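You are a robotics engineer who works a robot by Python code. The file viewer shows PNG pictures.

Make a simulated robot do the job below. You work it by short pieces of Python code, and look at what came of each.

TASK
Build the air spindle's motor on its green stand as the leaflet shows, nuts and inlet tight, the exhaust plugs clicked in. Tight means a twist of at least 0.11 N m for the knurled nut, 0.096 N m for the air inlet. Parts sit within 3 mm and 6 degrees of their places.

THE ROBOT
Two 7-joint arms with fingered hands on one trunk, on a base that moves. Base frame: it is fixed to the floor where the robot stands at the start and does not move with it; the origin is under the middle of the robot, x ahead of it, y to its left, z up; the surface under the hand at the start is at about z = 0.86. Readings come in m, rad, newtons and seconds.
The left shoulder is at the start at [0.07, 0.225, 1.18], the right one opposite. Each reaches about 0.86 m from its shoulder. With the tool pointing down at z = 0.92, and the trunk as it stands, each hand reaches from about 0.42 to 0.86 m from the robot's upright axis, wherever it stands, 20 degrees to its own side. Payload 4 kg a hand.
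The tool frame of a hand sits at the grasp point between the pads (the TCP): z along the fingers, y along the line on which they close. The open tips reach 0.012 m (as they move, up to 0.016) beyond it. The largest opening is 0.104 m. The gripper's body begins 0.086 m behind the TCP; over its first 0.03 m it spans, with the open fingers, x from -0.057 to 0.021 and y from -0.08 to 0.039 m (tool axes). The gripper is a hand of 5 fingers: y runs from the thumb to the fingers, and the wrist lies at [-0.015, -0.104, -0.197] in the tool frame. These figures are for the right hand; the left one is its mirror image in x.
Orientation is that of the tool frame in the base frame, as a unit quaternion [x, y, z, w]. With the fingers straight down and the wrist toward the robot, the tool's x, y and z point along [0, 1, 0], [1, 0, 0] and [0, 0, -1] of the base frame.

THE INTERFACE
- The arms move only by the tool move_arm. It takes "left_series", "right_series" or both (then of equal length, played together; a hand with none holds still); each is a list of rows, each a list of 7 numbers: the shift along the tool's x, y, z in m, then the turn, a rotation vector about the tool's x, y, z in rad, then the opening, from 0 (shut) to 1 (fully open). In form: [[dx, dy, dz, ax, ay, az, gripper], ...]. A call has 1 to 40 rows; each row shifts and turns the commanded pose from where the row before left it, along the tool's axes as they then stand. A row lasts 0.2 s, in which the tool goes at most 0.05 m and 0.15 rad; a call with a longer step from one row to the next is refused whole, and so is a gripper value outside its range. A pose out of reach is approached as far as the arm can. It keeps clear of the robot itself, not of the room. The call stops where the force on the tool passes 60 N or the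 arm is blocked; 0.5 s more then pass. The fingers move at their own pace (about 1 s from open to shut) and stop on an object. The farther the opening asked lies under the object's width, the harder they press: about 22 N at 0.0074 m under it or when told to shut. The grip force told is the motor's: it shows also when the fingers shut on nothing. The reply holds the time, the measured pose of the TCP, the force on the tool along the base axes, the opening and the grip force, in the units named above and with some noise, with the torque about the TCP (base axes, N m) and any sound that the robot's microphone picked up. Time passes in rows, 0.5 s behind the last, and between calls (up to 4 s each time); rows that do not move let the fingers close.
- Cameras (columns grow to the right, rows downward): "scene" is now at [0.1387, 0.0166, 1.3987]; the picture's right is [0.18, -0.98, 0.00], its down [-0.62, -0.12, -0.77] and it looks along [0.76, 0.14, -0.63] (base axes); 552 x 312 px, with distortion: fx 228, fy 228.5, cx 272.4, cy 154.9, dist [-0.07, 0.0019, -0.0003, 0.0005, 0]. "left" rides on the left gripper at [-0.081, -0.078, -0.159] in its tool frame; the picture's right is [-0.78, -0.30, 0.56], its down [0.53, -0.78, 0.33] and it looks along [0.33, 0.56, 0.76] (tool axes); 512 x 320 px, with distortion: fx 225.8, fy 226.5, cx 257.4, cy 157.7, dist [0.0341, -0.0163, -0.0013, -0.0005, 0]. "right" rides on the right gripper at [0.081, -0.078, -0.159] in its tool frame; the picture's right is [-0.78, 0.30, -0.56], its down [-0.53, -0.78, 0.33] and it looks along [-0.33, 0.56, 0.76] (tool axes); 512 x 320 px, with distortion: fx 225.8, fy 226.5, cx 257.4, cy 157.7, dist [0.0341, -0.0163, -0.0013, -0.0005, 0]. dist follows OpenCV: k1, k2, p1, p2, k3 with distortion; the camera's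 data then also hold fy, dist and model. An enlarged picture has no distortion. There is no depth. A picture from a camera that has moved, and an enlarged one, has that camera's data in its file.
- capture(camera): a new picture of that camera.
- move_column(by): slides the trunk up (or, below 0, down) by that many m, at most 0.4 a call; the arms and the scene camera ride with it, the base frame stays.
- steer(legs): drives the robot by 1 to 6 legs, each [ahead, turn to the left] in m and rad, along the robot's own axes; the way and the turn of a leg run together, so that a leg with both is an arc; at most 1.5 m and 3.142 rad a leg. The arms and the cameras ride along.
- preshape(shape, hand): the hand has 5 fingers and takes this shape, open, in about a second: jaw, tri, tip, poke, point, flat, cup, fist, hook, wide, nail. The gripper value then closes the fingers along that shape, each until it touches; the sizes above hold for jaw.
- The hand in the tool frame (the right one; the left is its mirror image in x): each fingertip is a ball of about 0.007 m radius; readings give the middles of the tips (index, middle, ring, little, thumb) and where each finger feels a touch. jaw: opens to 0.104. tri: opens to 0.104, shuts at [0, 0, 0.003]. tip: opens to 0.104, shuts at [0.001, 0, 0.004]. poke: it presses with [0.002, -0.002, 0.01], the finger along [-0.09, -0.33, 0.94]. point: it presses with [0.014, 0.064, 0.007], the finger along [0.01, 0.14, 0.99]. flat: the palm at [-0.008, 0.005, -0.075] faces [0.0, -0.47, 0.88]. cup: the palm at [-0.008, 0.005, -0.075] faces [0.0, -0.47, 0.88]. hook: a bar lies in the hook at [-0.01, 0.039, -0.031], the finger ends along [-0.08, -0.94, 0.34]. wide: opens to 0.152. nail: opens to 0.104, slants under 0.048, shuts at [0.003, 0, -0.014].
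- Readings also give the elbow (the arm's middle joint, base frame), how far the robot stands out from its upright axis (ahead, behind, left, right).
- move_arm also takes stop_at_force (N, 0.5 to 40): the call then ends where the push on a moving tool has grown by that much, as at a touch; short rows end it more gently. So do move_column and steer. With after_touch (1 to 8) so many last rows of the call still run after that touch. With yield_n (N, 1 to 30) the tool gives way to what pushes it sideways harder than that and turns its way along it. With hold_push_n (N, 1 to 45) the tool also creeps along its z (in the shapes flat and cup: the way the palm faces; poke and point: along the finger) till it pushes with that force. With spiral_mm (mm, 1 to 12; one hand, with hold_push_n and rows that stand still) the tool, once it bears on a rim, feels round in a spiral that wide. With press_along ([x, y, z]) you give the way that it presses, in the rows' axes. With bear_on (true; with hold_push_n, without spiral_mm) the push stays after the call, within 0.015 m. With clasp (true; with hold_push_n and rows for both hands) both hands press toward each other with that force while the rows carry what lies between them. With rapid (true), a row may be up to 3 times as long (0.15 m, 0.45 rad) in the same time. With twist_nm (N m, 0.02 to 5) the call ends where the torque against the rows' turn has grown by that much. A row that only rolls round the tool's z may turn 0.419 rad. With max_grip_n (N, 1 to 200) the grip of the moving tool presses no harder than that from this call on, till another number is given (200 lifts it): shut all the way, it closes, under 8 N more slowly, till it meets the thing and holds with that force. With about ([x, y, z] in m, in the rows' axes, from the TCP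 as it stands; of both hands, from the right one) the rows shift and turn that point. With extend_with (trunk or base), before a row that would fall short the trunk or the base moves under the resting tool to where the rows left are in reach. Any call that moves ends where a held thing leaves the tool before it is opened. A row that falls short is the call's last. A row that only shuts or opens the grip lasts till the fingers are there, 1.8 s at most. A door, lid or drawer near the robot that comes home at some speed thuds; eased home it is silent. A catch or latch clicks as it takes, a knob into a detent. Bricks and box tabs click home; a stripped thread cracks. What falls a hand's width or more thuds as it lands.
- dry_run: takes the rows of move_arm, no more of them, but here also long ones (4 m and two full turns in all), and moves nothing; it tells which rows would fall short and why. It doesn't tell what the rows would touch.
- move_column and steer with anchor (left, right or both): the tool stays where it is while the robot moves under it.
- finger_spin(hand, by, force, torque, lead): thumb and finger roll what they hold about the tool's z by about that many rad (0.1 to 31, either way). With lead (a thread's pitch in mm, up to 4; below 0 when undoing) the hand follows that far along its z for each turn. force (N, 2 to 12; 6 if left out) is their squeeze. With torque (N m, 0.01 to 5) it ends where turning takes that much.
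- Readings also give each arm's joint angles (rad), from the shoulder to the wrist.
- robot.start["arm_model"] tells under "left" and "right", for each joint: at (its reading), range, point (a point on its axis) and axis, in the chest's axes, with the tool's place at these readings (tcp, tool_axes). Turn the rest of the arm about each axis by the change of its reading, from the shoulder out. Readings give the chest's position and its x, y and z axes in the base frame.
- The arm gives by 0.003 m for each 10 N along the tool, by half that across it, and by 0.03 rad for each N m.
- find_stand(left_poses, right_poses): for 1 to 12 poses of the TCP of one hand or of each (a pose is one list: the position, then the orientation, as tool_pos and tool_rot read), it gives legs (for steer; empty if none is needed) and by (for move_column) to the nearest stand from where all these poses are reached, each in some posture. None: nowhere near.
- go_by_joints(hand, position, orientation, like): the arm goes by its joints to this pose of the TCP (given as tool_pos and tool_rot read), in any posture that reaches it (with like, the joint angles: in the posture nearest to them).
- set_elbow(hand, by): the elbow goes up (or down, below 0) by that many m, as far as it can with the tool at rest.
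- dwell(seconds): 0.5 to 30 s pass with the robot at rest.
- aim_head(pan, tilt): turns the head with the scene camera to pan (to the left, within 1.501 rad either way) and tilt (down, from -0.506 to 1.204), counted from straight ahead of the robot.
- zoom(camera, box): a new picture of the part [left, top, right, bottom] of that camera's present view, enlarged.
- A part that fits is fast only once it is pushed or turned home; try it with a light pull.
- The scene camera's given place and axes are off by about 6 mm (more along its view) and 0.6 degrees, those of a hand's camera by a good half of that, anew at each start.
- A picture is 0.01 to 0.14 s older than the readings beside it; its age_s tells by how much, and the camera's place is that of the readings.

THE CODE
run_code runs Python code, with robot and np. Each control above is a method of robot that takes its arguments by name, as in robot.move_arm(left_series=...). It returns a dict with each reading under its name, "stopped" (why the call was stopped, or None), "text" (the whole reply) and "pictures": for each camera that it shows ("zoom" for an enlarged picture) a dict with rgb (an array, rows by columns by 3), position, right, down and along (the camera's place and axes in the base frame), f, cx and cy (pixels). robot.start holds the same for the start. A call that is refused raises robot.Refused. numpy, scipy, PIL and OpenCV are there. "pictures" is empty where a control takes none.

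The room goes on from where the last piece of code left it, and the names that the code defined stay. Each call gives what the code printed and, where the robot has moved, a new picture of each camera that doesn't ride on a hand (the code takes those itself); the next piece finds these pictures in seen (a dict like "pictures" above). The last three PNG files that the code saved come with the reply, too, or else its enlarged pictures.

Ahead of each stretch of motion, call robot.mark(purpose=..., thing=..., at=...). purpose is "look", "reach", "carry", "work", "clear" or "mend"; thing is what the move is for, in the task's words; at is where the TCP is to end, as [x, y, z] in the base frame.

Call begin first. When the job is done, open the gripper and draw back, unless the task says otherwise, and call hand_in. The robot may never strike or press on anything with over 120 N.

Request:
begin()

```text
The code runs in /workdir/runs/start0.
time_s: 0.0
left_tool_pos: [0.435, 0.3512, 1.1502]
left_tool_rot: [0.708, 0.707, 0.0, 0.0]
left_force: [0.5, 0.1, 0.3]
left_torque: [-0.04, 0.0, 0.03]
left_finger_gap: 0.1038
left_finger_force: 0.1
left_shape: jaw
left_fingertips: [[-0.0062, 0.0581, 0.0024], [0.0113, 0.0587, 0.004], [0.0278, 0.0607, -0.0002], [0.0436, 0.0578, -0.0195], [0.0005, -0.059, 0.0021]]
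left_joint angles: [0.986, 1.199, -0.225, 2.147, 1.342, -1.869, 0.648]
left_elbow: [0.1843, 0.5333, 1.1301]
right_tool_pos: [0.4894, -0.0525, 1.201]
right_tool_rot: [0.707, 0.707, -0.001, 0.0]
right_force: [0.1, 0.4, -0.1]
right_torque: [0.0, 0.01, -0.01]
right_finger_gap: 0.1037
right_finger_force: 0.2
right_shape: jaw
right_fingertips: [[0.0062, 0.058, 0.0022], [-0.0107, 0.0585, 0.0041], [-0.0277, 0.0589, -0.0005], [-0.043, 0.0568, -0.0188], [-0.0007, -0.0599, 0.0024]]
right_joint angles: [1.892, 0.459, -1.232, 1.862, -1.801, 1.829, -1.817]
right_elbow: [0.3584, -0.3528, 1.2831]
trunk travel left (down, up): [-0.675, 0.265]
robot x, y, heading: [0.0007, -0.0009, -0.003]
stands out: [0.566, 0.27, 0.61, 0.424]
chest position: [0.0009, -0.0002, 1.1803]
chest axes: [[1.0, 0.0, -0.0002], [0.0, 1.0, -0.0001], [0.0002, 0.0001, 1.0]]
head pan, tilt: [0.185, 0.684]
at 0 s; pictures: scene
```

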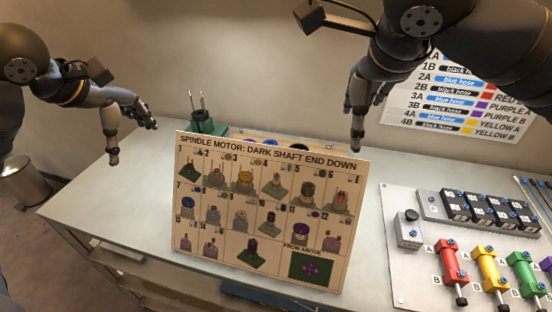

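```python
from PIL import Image
import cv2
def save(p,name,scale=1):
    im=Image.fromarray(np.asarray(p['rgb']).astype(np.uint8))
    if scale!=1: im=im.resize((int(im.width*scale),int(im.height*scale)),Image.LANCZOS)
    im.save(name)
r=robot.zoom(camera='scene',box=[165,125,375,300])
print(r['text'])
p=r['pictures']['zoom']; print(p['rgb'].shape, {k:v for k,v in p.items() if k!='rgb'})
save(p,'a.png',2)
print(robot.start.keys())
```

```text
1.72 times; it has an f, cx and cy of its own
(315, 552, 3) {'position': array([0.1387, 0.0166, 1.3987]), 'right': array([ 1.836e-01, -9.830e-01,  1.000e-04]), 'down': array([-0.6219, -0.1162, -0.7744]), 'along': array([ 0.7613,  0.1421, -0.6327]), 'f': 392.7, 'cx': 280.7, 'cy': 52.1, 'age_s': 0.04}
dict_keys(['stopped', 'text', 'time_s', 'left_tool_pos', 'left_tool_rot', 'left_force', 'left_torque', 'left_finger_gap', 'left_finger_force', 'left_shape', 'left_fingertips', 'left_joint angles', 'left_elbow', 'right_tool_pos', 'right_tool_rot', 'right_force', 'right_torque', 'right_finger_gap', 'right_finger_force', 'right_shape', 'right_fingertips', 'right_joint angles', 'right_elbow', 'trunk travel left (down, up)', 'robot x, y, heading', 'stands out', 'chest position', 'chest axes', 'head pan, tilt', 'pictures', 'arm_model'])
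at 0 s; pictures: a.png
```

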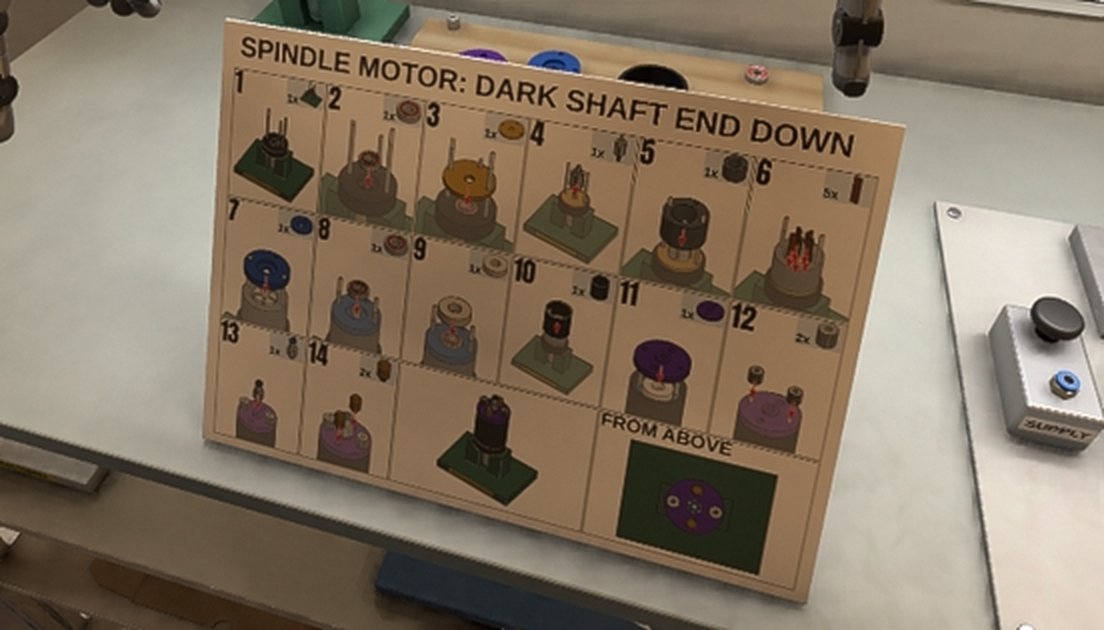

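```python
def Z(cam,box,name,scale=2):
    r=robot.zoom(camera=cam,box=[float(b) for b in box])
    p=r['pictures']['zoom']; save(p,name,scale); return p
Z('scene',[172,140,264,192],'a.png')
Z('scene',[262,148,354+12,200+10],'b.png')
Z('scene',[170,180,262,232],'c.png')
```

```text
at 0 s; pictures: a.png, b.png, c.png
```

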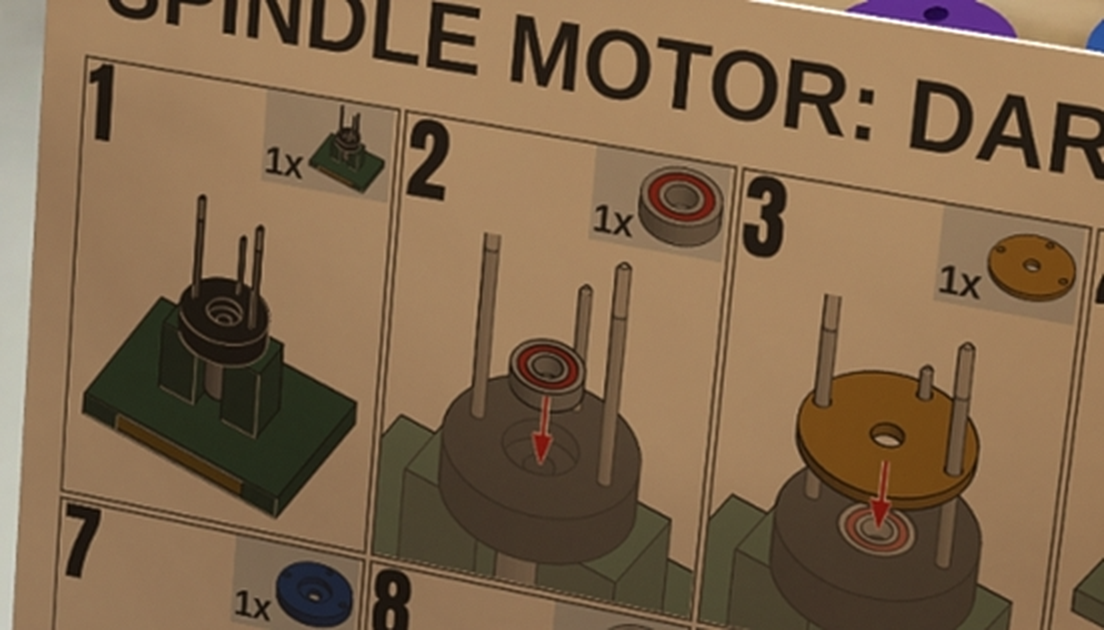

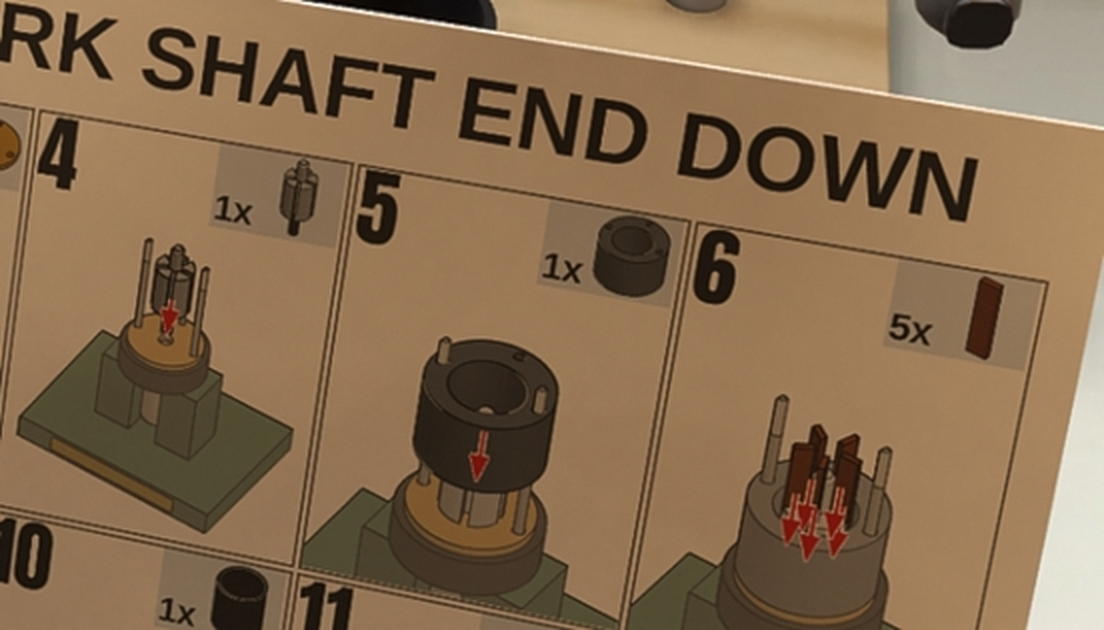

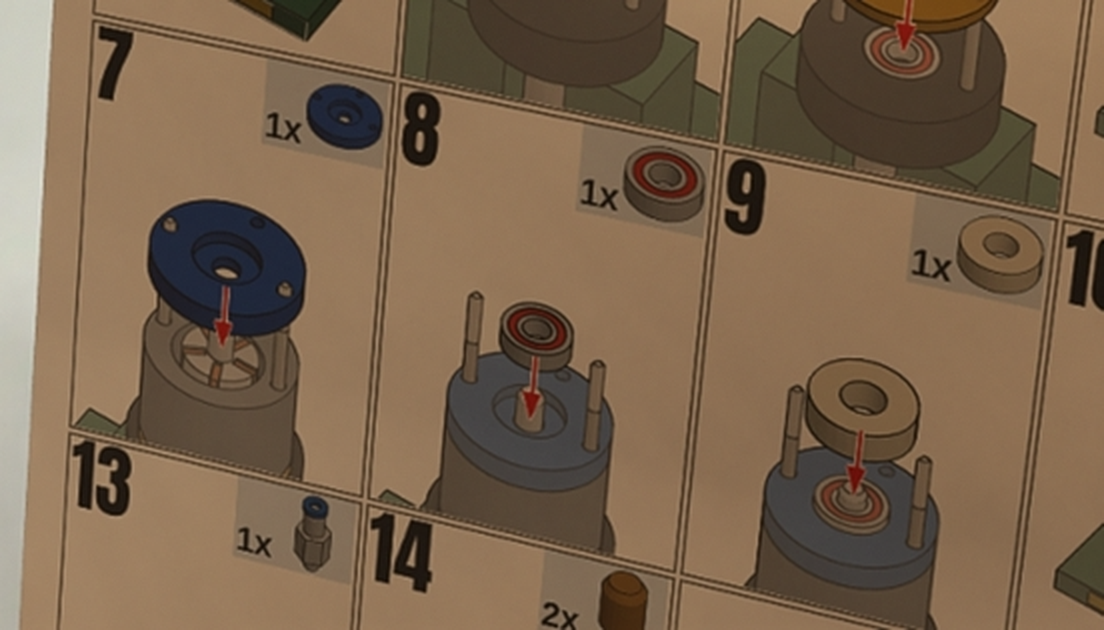

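```python
Z('scene',[255,196,359,256],'a.png')
Z('scene',[168,212,260,264],'b.png')
Z('scene',[250,232,350,292],'c.png')
```

```text
at 0 s; pictures: a.png, b.png, c.png
```

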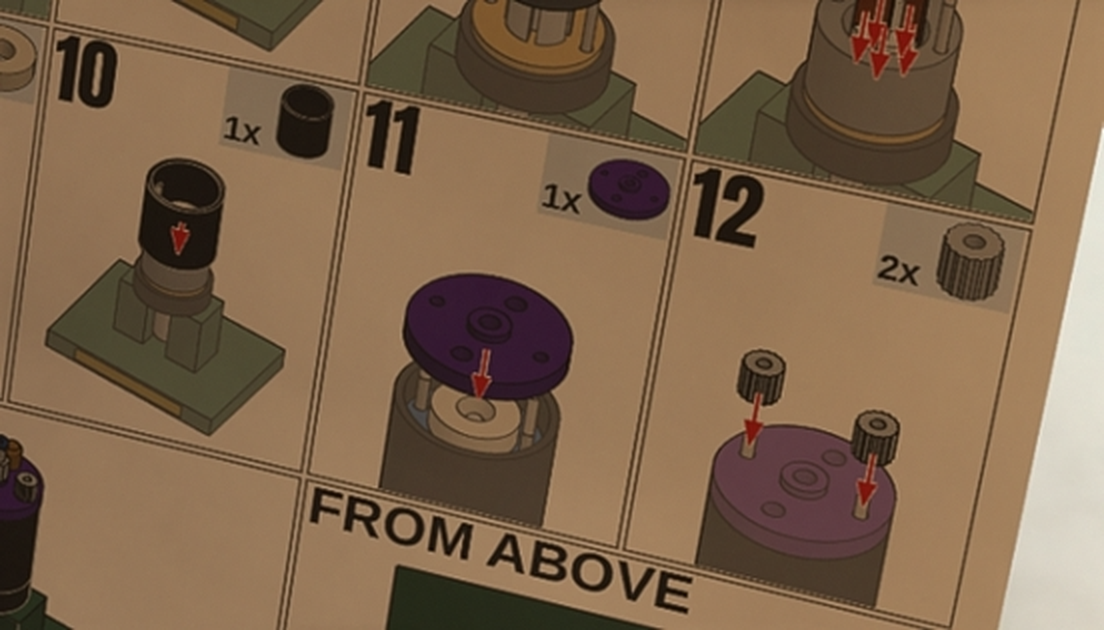

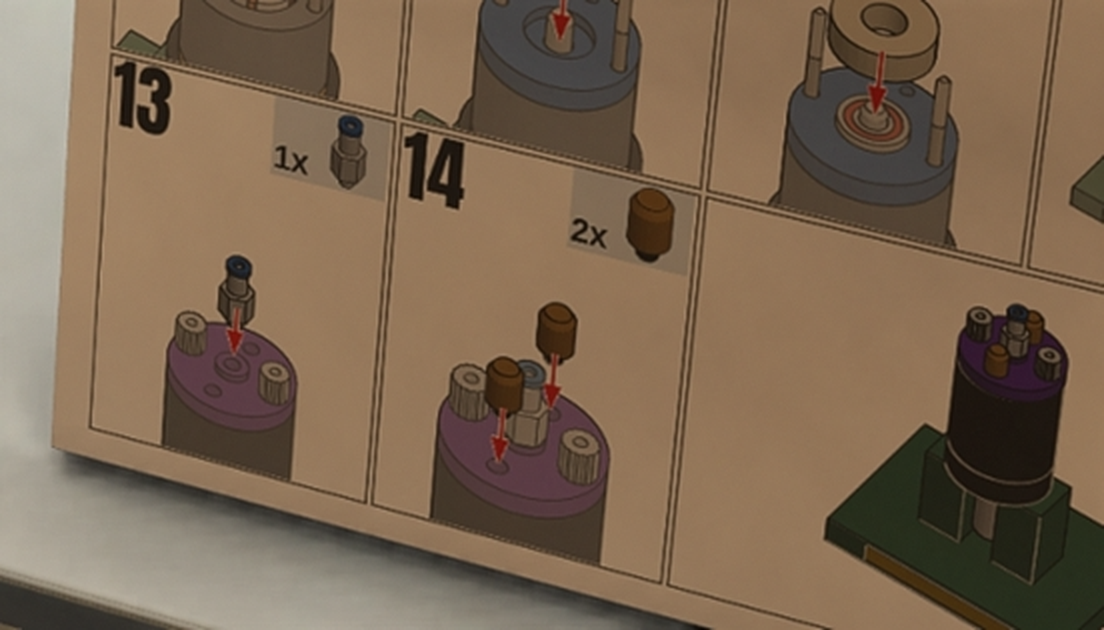

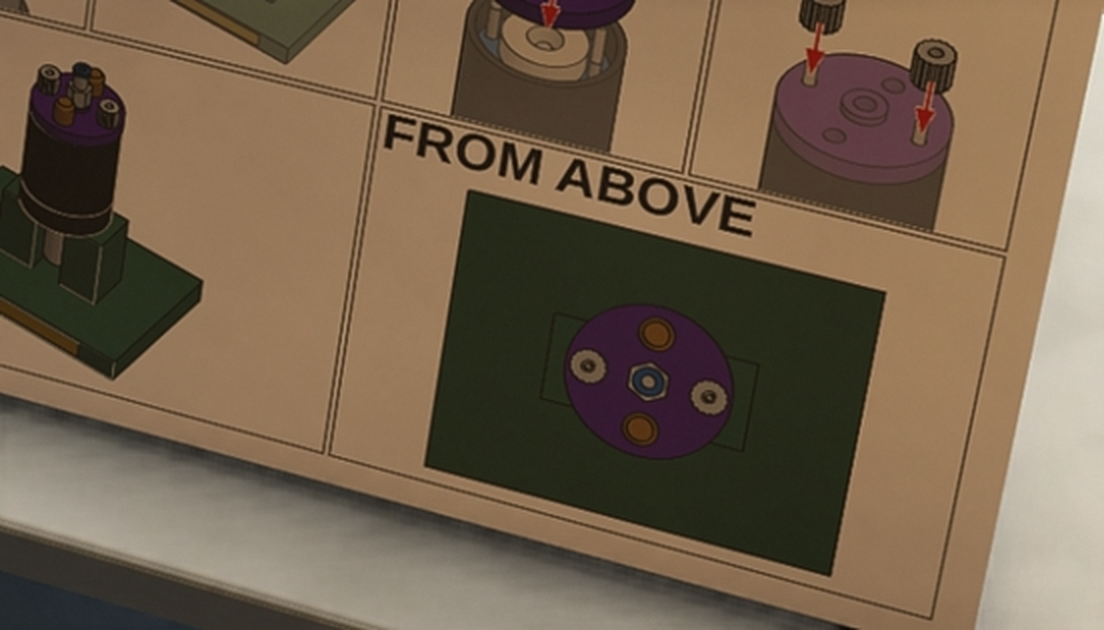

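```python
def cap(cam,name=None,scale=2):
    r=robot.capture(camera=cam); p=r['pictures'][cam]
    if name: save(p,name,scale)
    return p
pl=cap('left','a.png'); pr=cap('right','b.png'); ps=cap('scene','c.png')
for p in (pl,pr,ps): print({k:v for k,v in p.items() if k!='rgb'})
print(robot.start['arm_model'])
```

```text
{'position': array([0.3595, 0.2719, 1.3084]), 'right': array([-0.2958, -0.7769, -0.5558]), 'down': array([-0.7773,  0.5339, -0.3326]), 'along': array([ 0.5551,  0.3338, -0.7618]), 'f': 225.8, 'cx': 257.4, 'cy': 157.7, 'fy': 226.5, 'dist': array([ 0.0341, -0.0163, -0.0013, -0.0005,  0.    ]), 'model': 'radial', 'age_s': 0.019}
{'position': array([0.4117, 0.028 , 1.3572]), 'right': array([ 0.2963, -0.7759,  0.557 ]), 'down': array([-0.777 , -0.5349, -0.3319]), 'along': array([ 0.5554, -0.3344, -0.7614]), 'f': 225.8, 'cx': 257.4, 'cy': 157.7, 'fy': 226.5, 'dist': array([ 0.0341, -0.0163, -0.0013, -0.0005,  0.    ]), 'model': 'radial', 'age_s': 0.016}
{'position': array([0.1387, 0.0166, 1.3987]), 'right': array([ 1.836e-01, -9.830e-01,  1.000e-04]), 'down': array([-0.6219, -0.1162, -0.7744]), 'along': array([ 0.7613,  0.1421, -0.6327]), 'f': 228.0, 'cx': 272.4, 'cy': 154.9, 'fy': 228.5, 'dist': array([-0.07  ,  0.0019, -0.0003,  0.0005,  0.    ]), 'model': 'radial', 'age_s': 0.04}
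{'left': {'at': [0.98611, 1.19974, -0.22585, 2.14763, 1.34268, -1.8696, 0.64787], 'range': [[-1.15192, 2.96706], [-0.40143, 2.56563], [-2.56563, 2.56563], [0.03491, 2.51327], [-2.86234, 2.86234], [-2.00713, 2.00713], [-3.00197, 3.00197]], 'point': [[0.0698, 0.1548, 0.0001], [0.0698, 0.2248, 0.0001], [0.0997, 0.3171, -0.0197], [0.1838, 0.5308, -0.0519], [0.2395, 0.4883, 0.0212], [0.3305, 0.3668, 0.1674], [0.3636, 0.3668, 0.1235]], 'axis': [[0.0, -1.0, -0.0001], [0.5518, -0.0001, 0.834], [-0.3025, -0.9319, 0.2], [0.6339, -0.3534, -0.6879], [-0.4317, 0.5763, -0.6939], [-0.4817, -0.7977, -0.3628], [-0.6017, 0.0, 0.7987]], 'slides': [False, False, False, False, False, False, False], 'tcp': [0.4349, 0.3518, -0.0298], 'tool_axes': [[-0.0004, 1.0, -0.0004], [1.0, 0.0004, -0.0002], [-0.0002, -0.0004, -1.0]]}, 'right': {'at': [1.89246, 0.4585, -1.2322, 1.86192, -1.80048, 1.82998, -1.81724], 'range': [[-1.15192, 2.96706], [-0.40143, 2.56563], [-2.56563, 2.56563], [0.03491, 2.51327], [-2.86234, 2.86234], [-2.00713, 2.00713], [-3.00197, 3.00197]], 'point': [[0.0698, -0.1552, 0.0001], [0.0698, -0.2252, 0.0], [0.154, -0.269, 0.0281], [0.3563, -0.3543, 0.1026], [0.3777, -0.265, 0.145], [0.385, -0.0674, 0.2182], [0.4181, -0.0674, 0.1742]], 'axis': [[0.0, -1.0, -0.0001], [0.3164, 0.0001, -0.9486], [0.8506, -0.4427, 0.2836], [-0.4379, -0.298, 0.8482], [0.0346, 0.9372, 0.3471], [-0.7751, 0.2444, -0.5827], [0.601, 0.0004, -0.7993]], 'slides': [False, False, False, False, False, False, False], 'tcp': [0.4893, -0.0523, 0.0209], 'tool_axes': [[0.0002, 1.0, 0.0006], [1.0, -0.0002, -0.001], [-0.001, 0.0006, -1.0]]}}
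at 0 s; pictures: a.png, b.png, c.png
```

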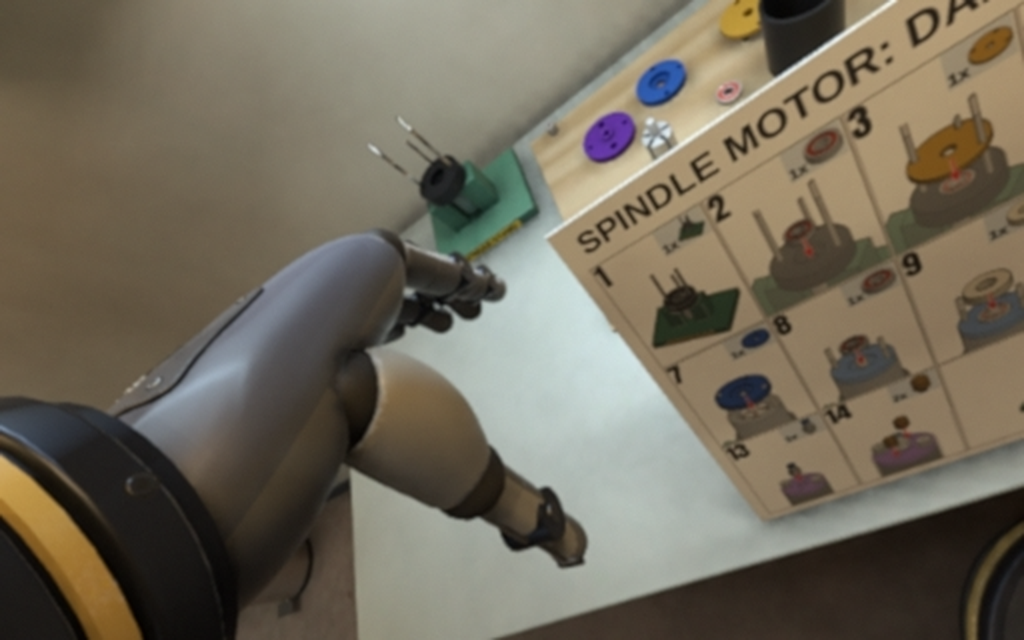

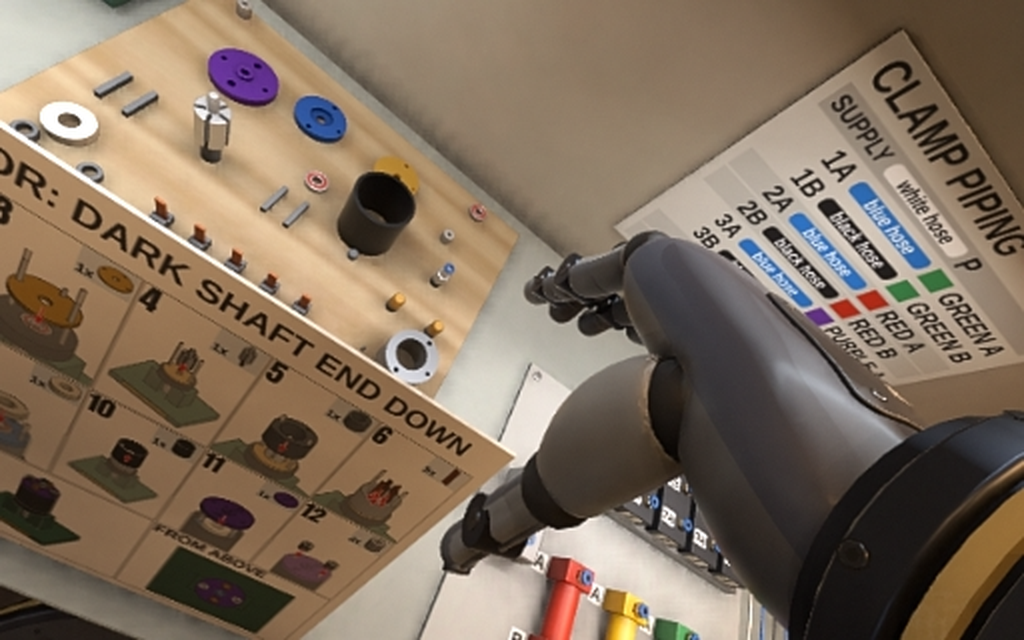

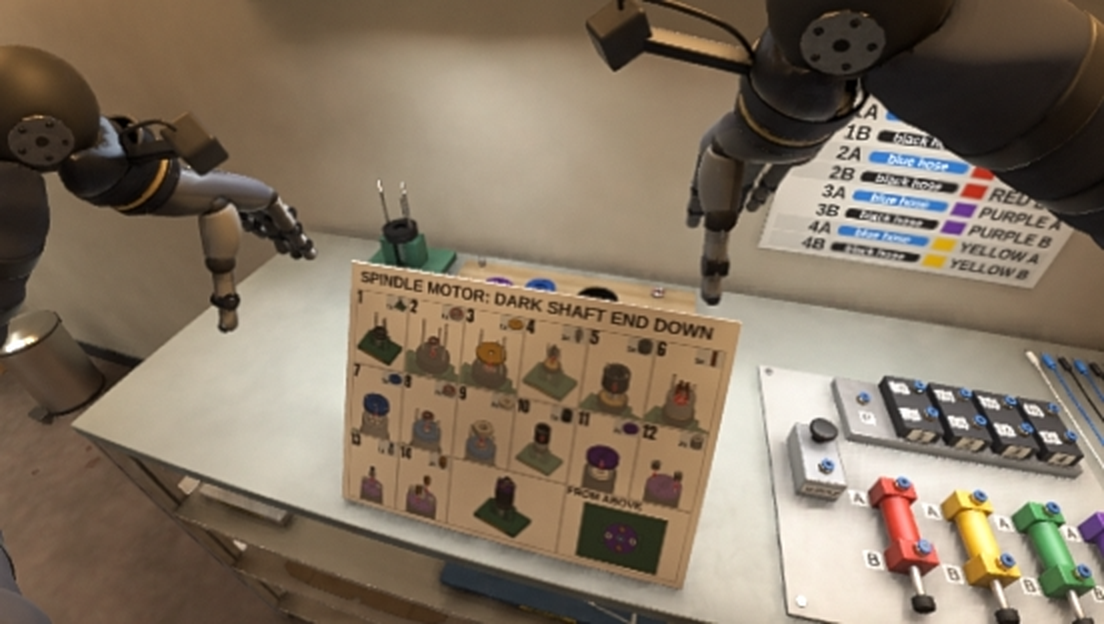

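```python
z1=Z('right',[0,0,140,88],'a.png')
z2=Z('right',[60,60,200,148+12],'b.png')
z3=Z('right',[150,70,290,200],'c.png')
```

```text
at 0 s; pictures: a.png, b.png, c.png
```

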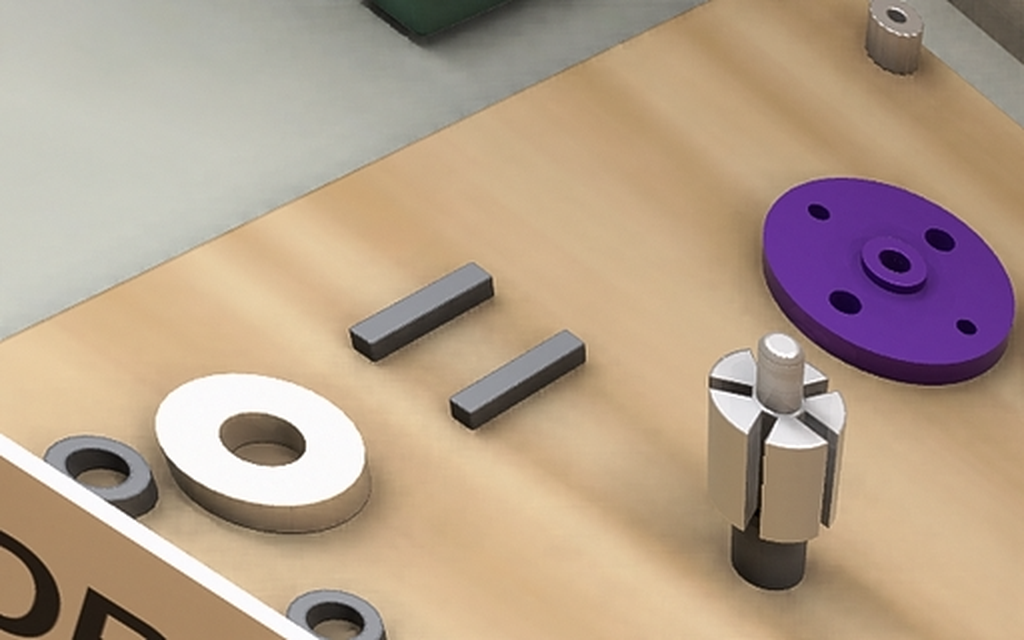

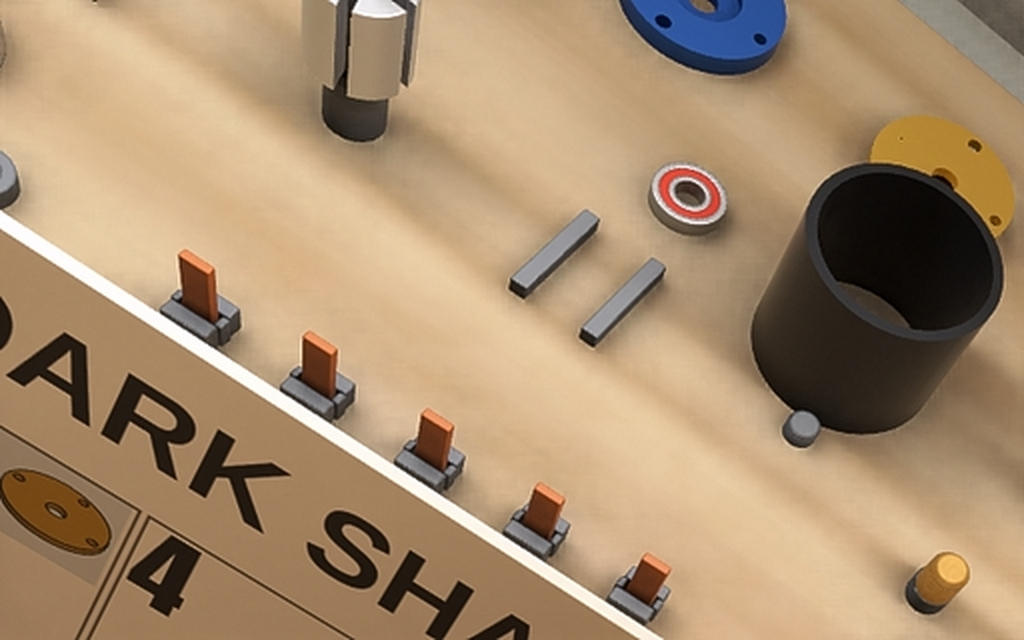

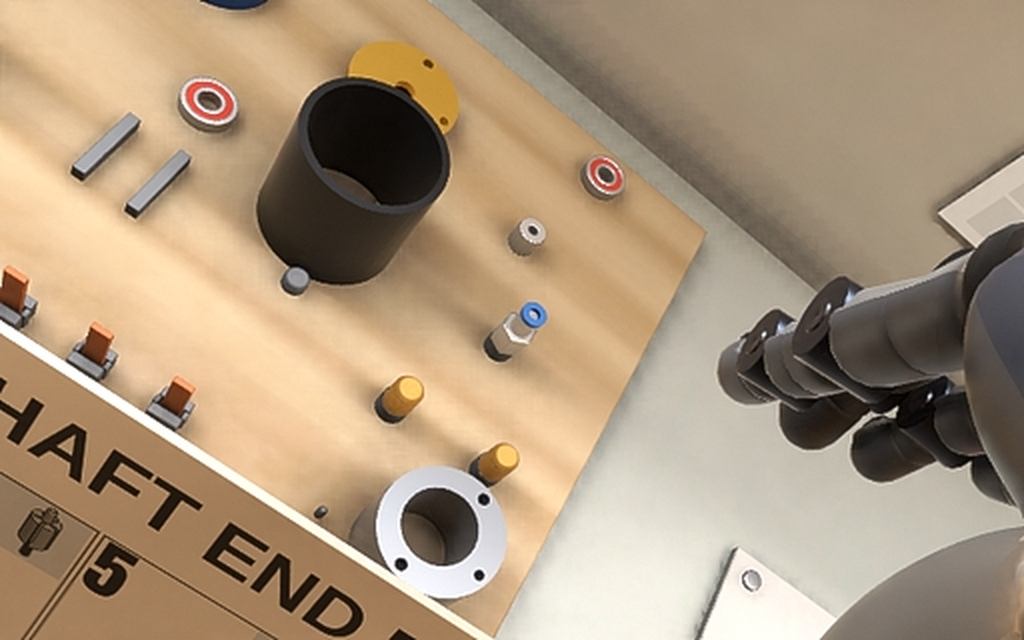

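```python
from scipy.spatial.transform import Rotation as Rot
from scipy.optimize import least_squares
np.set_printoptions(precision=4,suppress=True,linewidth=160)
def K(p):
    return np.array([[p['f'],0,p['cx']],[0,p.get('fy',p['f']),p['cy']],[0,0,1.]])
def Rc(p):
    M=np.array([p['right'],p['down'],p['along']],float).T
    u,s,vt=np.linalg.svd(M); return u@vt
def ray(p,uv,s=1):
    u,v=uv
    u=(u+0.5)/s-0.5; v=(v+0.5)/s-0.5
    d=p.get('dist')
    if d is None: x=(u-p['cx'])/p['f']; y=(v-p['cy'])/p.get('fy',p['f'])
    else:
        x,y=cv2.undistortPointsIter(np.array([[[u,v]]],float),K(p),np.array(d,float),None,None,(3,100,1e-9))[0,0]
    w=Rc(p)@np.array([x,y,1.]); return np.array(p['position'],float),w/np.linalg.norm(w)
def onz(p,uv,z,s=1):
    o,d=ray(p,uv,s); return o+d*(z-o[2])/d[2]
def proj(p,X,s=1):
    X=np.atleast_2d(np.array(X,float)); c=(X-np.array(p['position']))@Rc(p)
    d=p.get('dist'); d=np.zeros(5) if d is None else np.array(d,float)
    uv,_=cv2.projectPoints(c.reshape(-1,1,3),np.zeros(3),np.zeros(3),K(p),d)
    uv=uv.reshape(-1,2); uv=(uv+0.5)*s-0.5
    return uv if len(uv)>1 else uv[0]
def tri(*rays):
    A=np.zeros((3,3));b=np.zeros(3)
    for o,d in rays:
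        M=np.eye(3)-np.outer(d,d);A+=M;b+=M@o
    X=np.linalg.solve(A,b)
    return X,[float(np.linalg.norm(np.cross(X-o,d))) for o,d in rays]
print('leaflet TL',tri(ray(pl,(548,237),2),ray(ps,(353,262),2)))
print('leaflet TR',tri(ray(pr,(514,457),2),ray(ps,(741,322),2)))
print('leaflet BL',tri(ray(pl,(766,519),2),ray(ps,(343,497),2)))
print('leaflet BR',onz(ps,(682,586),0.86,2))
print('purple',tri(ray(pl,(609,136),2),ray(pr,(244,74),2)))
print('blue',tri(ray(pl,(661,81),2),ray(pr,(321,117),2)))
print('bearing',tri(ray(pl,(729,91),2),ray(pr,(316,180),2)))
print('nut',tri(ray(pl,(553,129),2),ray(pr,(244,7),2),ray(ps,(482,261),2)))
print('bearing2',tri(ray(pr,(478,212),2),ray(ps,(658,291),2)))
print('stand top',tri(ray(pl,(440,181),2),ray(ps,(400,226),2)))
print('rod1',tri(ray(pl,(371,146),2),ray(ps,(379,181),2)))
print('rod2',tri(ray(pl,(400,118),2),ray(ps,(402,182),2)))
for uv in [(73,425),(300,232),(343,522),(680,620),(1000,330)]: print(uv,onz(ps,uv,0.86,2))
```

```text
leaflet TL (array([0.5391, 0.3224, 1.1065]), [0.001487619800786328, 0.001487619800786391])
leaflet TR (array([ 0.4991, -0.1103,  1.1143]), [0.0012897362857274993, 0.0012897362857275097])
leaflet BL (array([0.3772, 0.3265, 0.8503]), [0.0003516115865415195, 0.000351611586541425])
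leaflet BR [ 0.3461 -0.0969  0.86  ]
purple (array([0.8432, 0.2493, 0.8568]), [0.0009569742601397242, 0.000956974260139834])
blue (array([0.8618, 0.1616, 0.8572]), [0.001229077258924989, 0.0012290772589251778])
bearing (array([0.7762, 0.119 , 0.857 ]), [0.0018360495039719481, 0.0018360495039719204])
nut (array([0.933 , 0.3056, 0.855 ]), [0.0004240887666929338, 0.0003990857793852649, 0.0008092430569903909])
bearing2 (array([ 0.9053, -0.0739,  0.8473]), [0.001415904811170315, 0.0014159048111704155])
stand top (array([0.9103, 0.4714, 0.9348]), [0.0028694625445949734, 0.0028694625445948047])
rod1 (array([0.9197, 0.4999, 1.0318]), [0.0004486893943577506, 0.00044868939435740583])
rod2 (array([0.9004, 0.4393, 1.0414]), [0.00013699800013760173, 0.00013699800013743213])
(73, 425) [0.3791 0.8015 0.86  ]
(300, 232) [0.9725 0.7801 0.86  ]
(343, 522) [0.3426 0.3049 0.86  ]
(680, 620) [ 0.3113 -0.0941  0.86  ]
(1000, 330) [ 0.8878 -0.7292  0.86  ]
at 0 s; pictures: none, as the robot has not moved
```

```python
z1=Z('left',[170,45,290,135],'a.png')
z2=Z('scene',[165,85,257,140],'b.png')
z3=Z('scene',[20,190,240,312],'c.png')
```

```text
at 0 s; pictures: a.png, b.png, c.png
```

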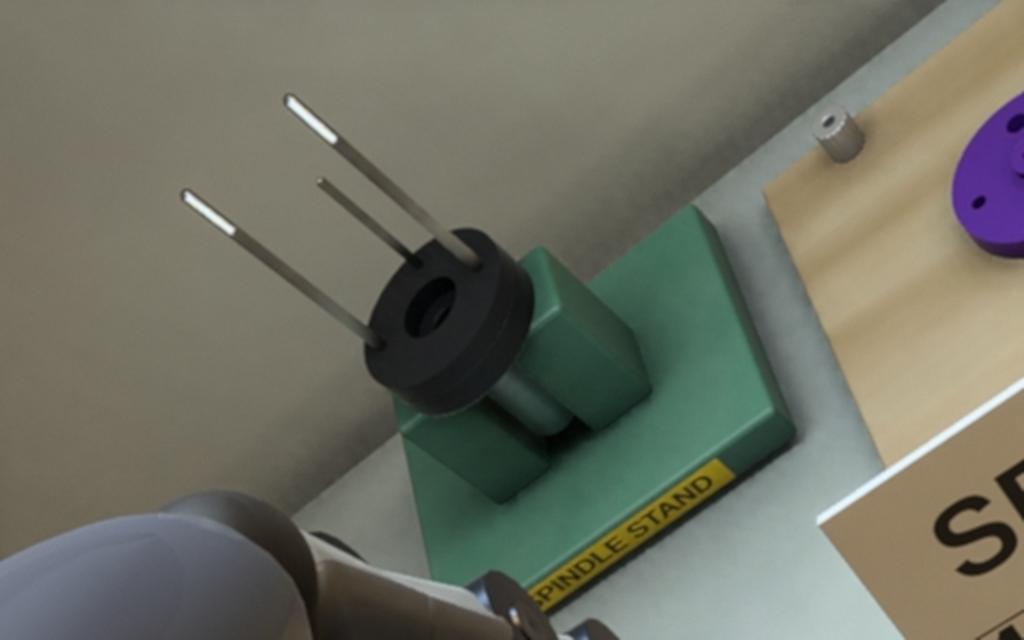

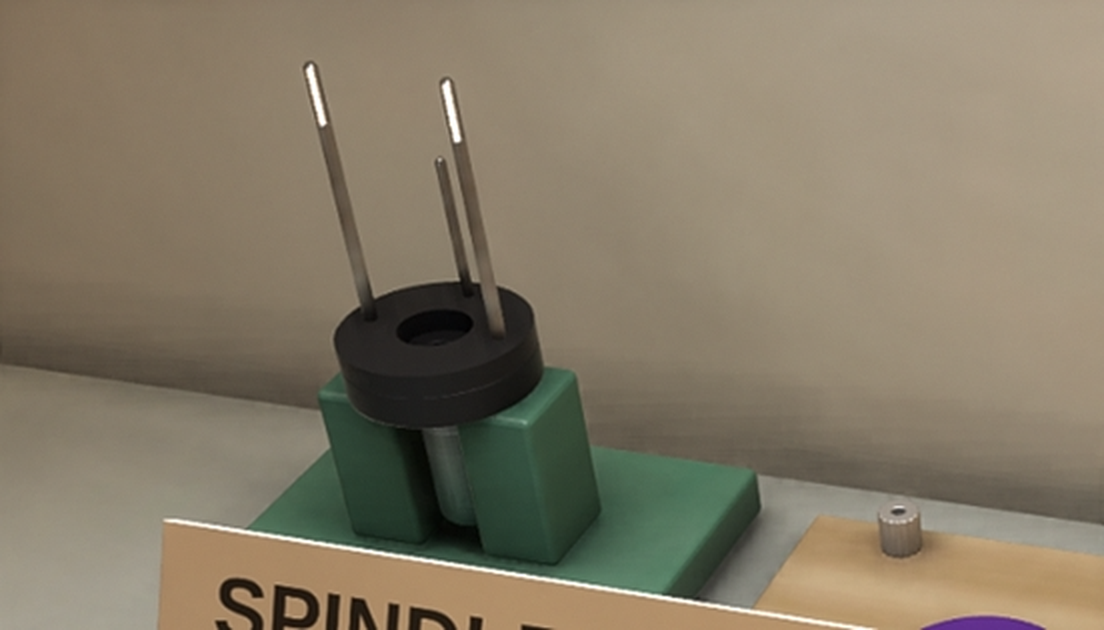

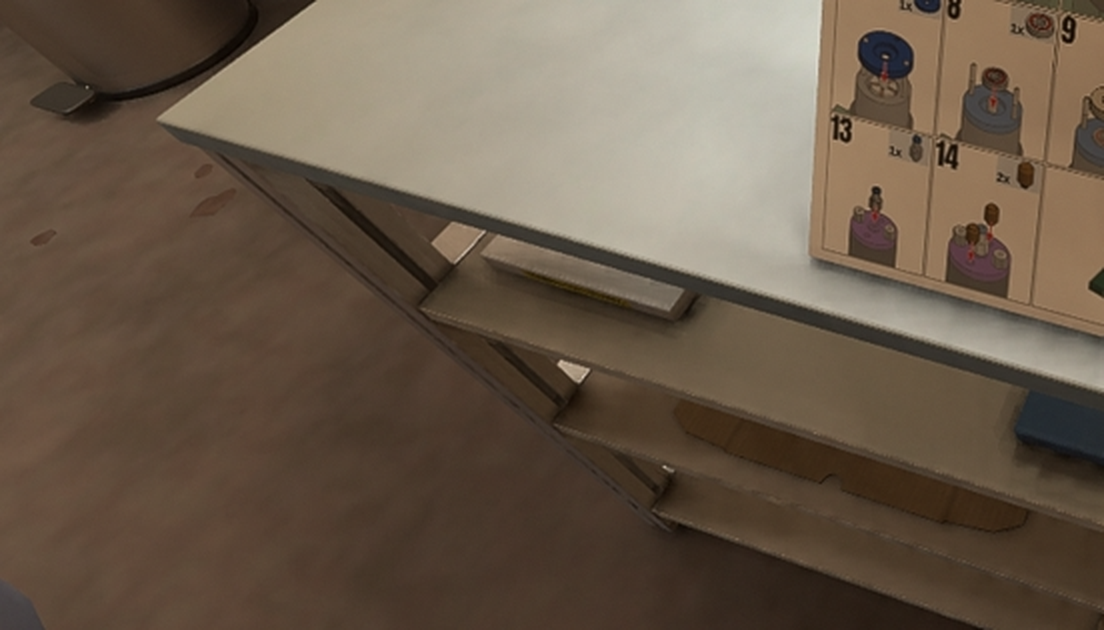

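```python
print('foot',onz(z3,(668,528),0.0,2))
for z in (0.84,0.85,0.86):
    print(z,onz(z3,(158,120),z,2),onz(z3,(1100,383),z,2),onz(ps,(640,610),z,2), onz(z2,(10,365),z,2), onz(z2,(1100,522),z,2))
for n,a,b in [('rodL',(184,192),(310,63)),('rodR',(287,96),(447,78)),('pin',(320,180),(440,157)),('rodLb',(377,343),(370,317)),('rodRb',(476,266),(499,336)),('pinb',(419,263),(468,294)),('pocket',(431,307),(435,328)),('nut',(829,121),(899,511)),('tray',(763,190),(817,517)),('standBR',(694,204),(755,470))]:
    print(n,tri(ray(z1,a,2),ray(z2,b,2)))
AM=robot.start['arm_model']
def fk(side,q,full=False):
    m=AM[side]; R=np.eye(3); t=np.zeros(3); pts=[]
    for i in range(7):
        p=np.array(m['point'][i]); a=np.array(m['axis'][i]); a=a/np.linalg.norm(a)
        pts.append(R@p+t)
        Ri=Rot.from_rotvec(a*(q[i]-m['at'][i])).as_matrix()
        t=R@(p-Ri@p)+t; R=R@Ri
    P=R@np.array(m['tcp'])+t; T=R@np.array(m['tool_axes']).T
    return (P,T,np.array(pts)) if full else (P,T)
print(fk('right',np.zeros(7),True))
```

```text
foot [0.3817 0.7909 0.    ]
0.84 [0.3865 0.833  0.84  ] [0.3413 0.1329 0.84  ] [ 0.3208 -0.0549  0.84  ] [1.0041 0.7325 0.84  ] [0.9698 0.2329 0.84  ]
0.85 [0.382  0.8184 0.85  ] [0.3377 0.1308 0.85  ] [ 0.3176 -0.0536  0.85  ] [0.9887 0.7197 0.85  ] [0.9549 0.2291 0.85  ]
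0.86 [0.3776 0.8038 0.86  ] [0.334  0.1288 0.86  ] [ 0.3143 -0.0523  0.86  ] [0.9732 0.7069 0.86  ] [0.94   0.2252 0.86  ]
rodL (array([0.9247, 0.5025, 1.0319]), [0.0015858234952482368, 0.0015858234952480814])
rodR (array([0.9163, 0.4463, 1.0344]), [0.0016933876297781634, 0.0016933876297782991])
pin (array([0.9455, 0.4721, 0.9885]), [0.001036015528129515, 0.0010360155281296179])
rodLb (array([0.9273, 0.5047, 0.9293]), [0.0015688371803856533, 0.0015688371803856806])
rodRb (array([0.9192, 0.4486, 0.9311]), [0.0014389727663368925, 0.0014389727663369977])
pinb (array([0.944 , 0.4716, 0.9334]), [0.0014405264243164823, 0.001440526424316523])
pocket (array([0.918 , 0.4736, 0.932 ]), [0.0009427932825297171, 0.0009427932825293583])
nut (array([0.947 , 0.3082, 0.8524]), [0.0014792624745565432, 0.0014792624745567098])
tray (array([0.9629, 0.3491, 0.8345]), [0.0014744042232306969, 0.0014744042232308831])
standBR (array([0.9693, 0.3763, 0.8489]), [0.0005905982164691605, 0.0005905982164691789])
(array([ 0.0348, -0.2101, -0.8602]), array([[ 0.0001,  0.7988, -0.6016],
       [ 1.    , -0.0001,  0.    ],
       [-0.    , -0.6016, -0.7988]]), array([[ 0.0698, -0.1552,  0.0001],
       [ 0.0697, -0.2252,  0.0001],
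       [ 0.0698, -0.2252, -0.0989],
       [ 0.0899, -0.2252, -0.3298],
       [ 0.0699, -0.2252, -0.429 ],
       [ 0.0699, -0.2252, -0.6398],
       [ 0.07  , -0.2251, -0.6949]]))
at 0 s; pictures: none, as the robot has not moved
```

```python
robot.mark(purpose='look',thing='floor and table edge beside the base',at=[0.489,-0.052,1.201])
r=robot.aim_head(pan=0.9,tilt=1.2)
print(r['text'])
pb=cap('scene','a.png')
```

```text
time_s: 1.5
left_tool_pos: [0.435, 0.3512, 1.1502]
left_tool_rot: [0.708, 0.707, 0.0, 0.0]
left_force: [0.1, 0.3, 0.7]
left_torque: [0.0, 0.0, -0.01]
left_finger_gap: 0.1038
left_finger_force: 0.1
left_shape: jaw
left_fingertips: [[-0.0062, 0.0581, 0.0024], [0.0113, 0.0587, 0.004], [0.0278, 0.0607, -0.0002], [0.0436, 0.0578, -0.0195], [0.0005, -0.059, 0.0021]]
left_joint angles: [0.986, 1.199, -0.225, 2.147, 1.342, -1.869, 0.648]
left_elbow: [0.1843, 0.5333, 1.1301]
right_tool_pos: [0.4893, -0.0525, 1.201]
right_tool_rot: [0.707, 0.707, -0.001, 0.0]
right_force: [0.2, -0.4, -0.5]
right_torque: [-0.01, 0.02, -0.01]
right_finger_gap: 0.1037
right_finger_force: 0.1
right_shape: jaw
right_fingertips: [[0.0062, 0.058, 0.0022], [-0.0107, 0.0585, 0.0041], [-0.0277, 0.0589, -0.0005], [-0.043, 0.0568, -0.0188], [-0.0007, -0.0599, 0.0024]]
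right_joint angles: [1.892, 0.459, -1.232, 1.862, -1.801, 1.831, -1.817]
right_elbow: [0.3584, -0.3528, 1.2831]
trunk travel left (down, up): [-0.675, 0.265]
robot x, y, heading: [0.0007, -0.0009, -0.003]
stands out: [0.566, 0.27, 0.61, 0.424]
chest position: [0.0009, -0.0001, 1.1803]
chest axes: [[1.0, 0.0, -0.0002], [0.0, 1.0, -0.0001], [0.0002, 0.0001, 1.0]]
head pan, tilt: [0.899, 1.199]
at 1 s; pictures: scene, a.png
```

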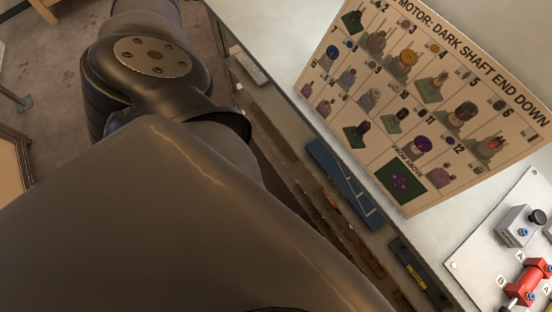

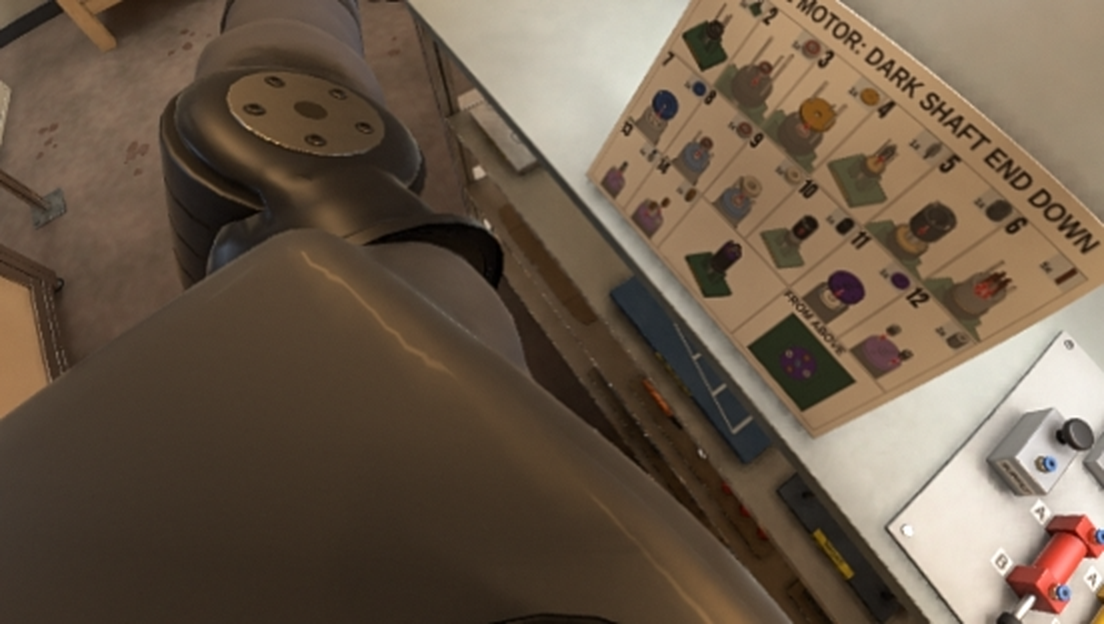

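```python
z1=Z('left',[392,230,512,320],'a.png')
z2=Z('right',[0,240,128,320],'b.png')
for z in (0.0,0.1,0.2,0.3):
    print(z,[ (onz(pl,uv,z,2)[:2].round(3),round(float(np.linalg.norm(onz(pl,uv,z,2)[:2])),3)) for uv in [(1022,522),(985,552),(965,590),(961,635)]])
for uv in [(60,285),(70,370),(45,210),(105,48),(0,245)]:
    print(uv,[onz(pb,uv,z,2).round(3) for z in (0,0.8)])
print('table edge',[onz(pb,uv,0.84,2) for uv in [(410,3),(650,268),(930,615)]])
print('foot',onz(pb,(487,222),0.0,2))
```

```text
0.0 [(array([0.254, 0.027]), 0.255), (array([0.23 , 0.108]), 0.254), (array([0.185, 0.176]), 0.256), (array([0.125, 0.228]), 0.26)]
0.1 [(array([0.262, 0.045]), 0.266), (array([0.24 , 0.121]), 0.268), (array([0.199, 0.184]), 0.27), (array([0.143, 0.231]), 0.272)]
0.2 [(array([0.27 , 0.064]), 0.278), (array([0.25 , 0.133]), 0.283), (array([0.212, 0.191]), 0.285), (array([0.161, 0.235]), 0.284)]
0.3 [(array([0.278, 0.083]), 0.29), (array([0.259, 0.146]), 0.298), (array([0.225, 0.198]), 0.3), (array([0.179, 0.238]), 0.298)]
(60, 285) [array([-0.899,  1.632,  0.   ]), array([-0.319,  0.698,  0.8  ])]
(70, 370) [array([-0.958,  1.281,  0.   ]), array([-0.344,  0.554,  0.8  ])]
(45, 210) [array([-0.871,  2.027,  0.   ]), array([-0.308,  0.861,  0.8  ])]
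(105, 48) [array([-0.397,  2.822,  0.   ]), array([-0.113,  1.189,  0.8  ])]
(0, 245) [array([-1.088,  2.006,  0.   ]), array([-0.397,  0.853,  0.8  ])]
table edge [array([0.386, 0.804, 0.84 ]), array([0.353 , 0.1665, 0.84  ]), array([ 0.315 , -0.3149,  0.84  ])]
foot [0.4626 0.8443 0.    ]
at 1 s; pictures: a.png, b.png
```

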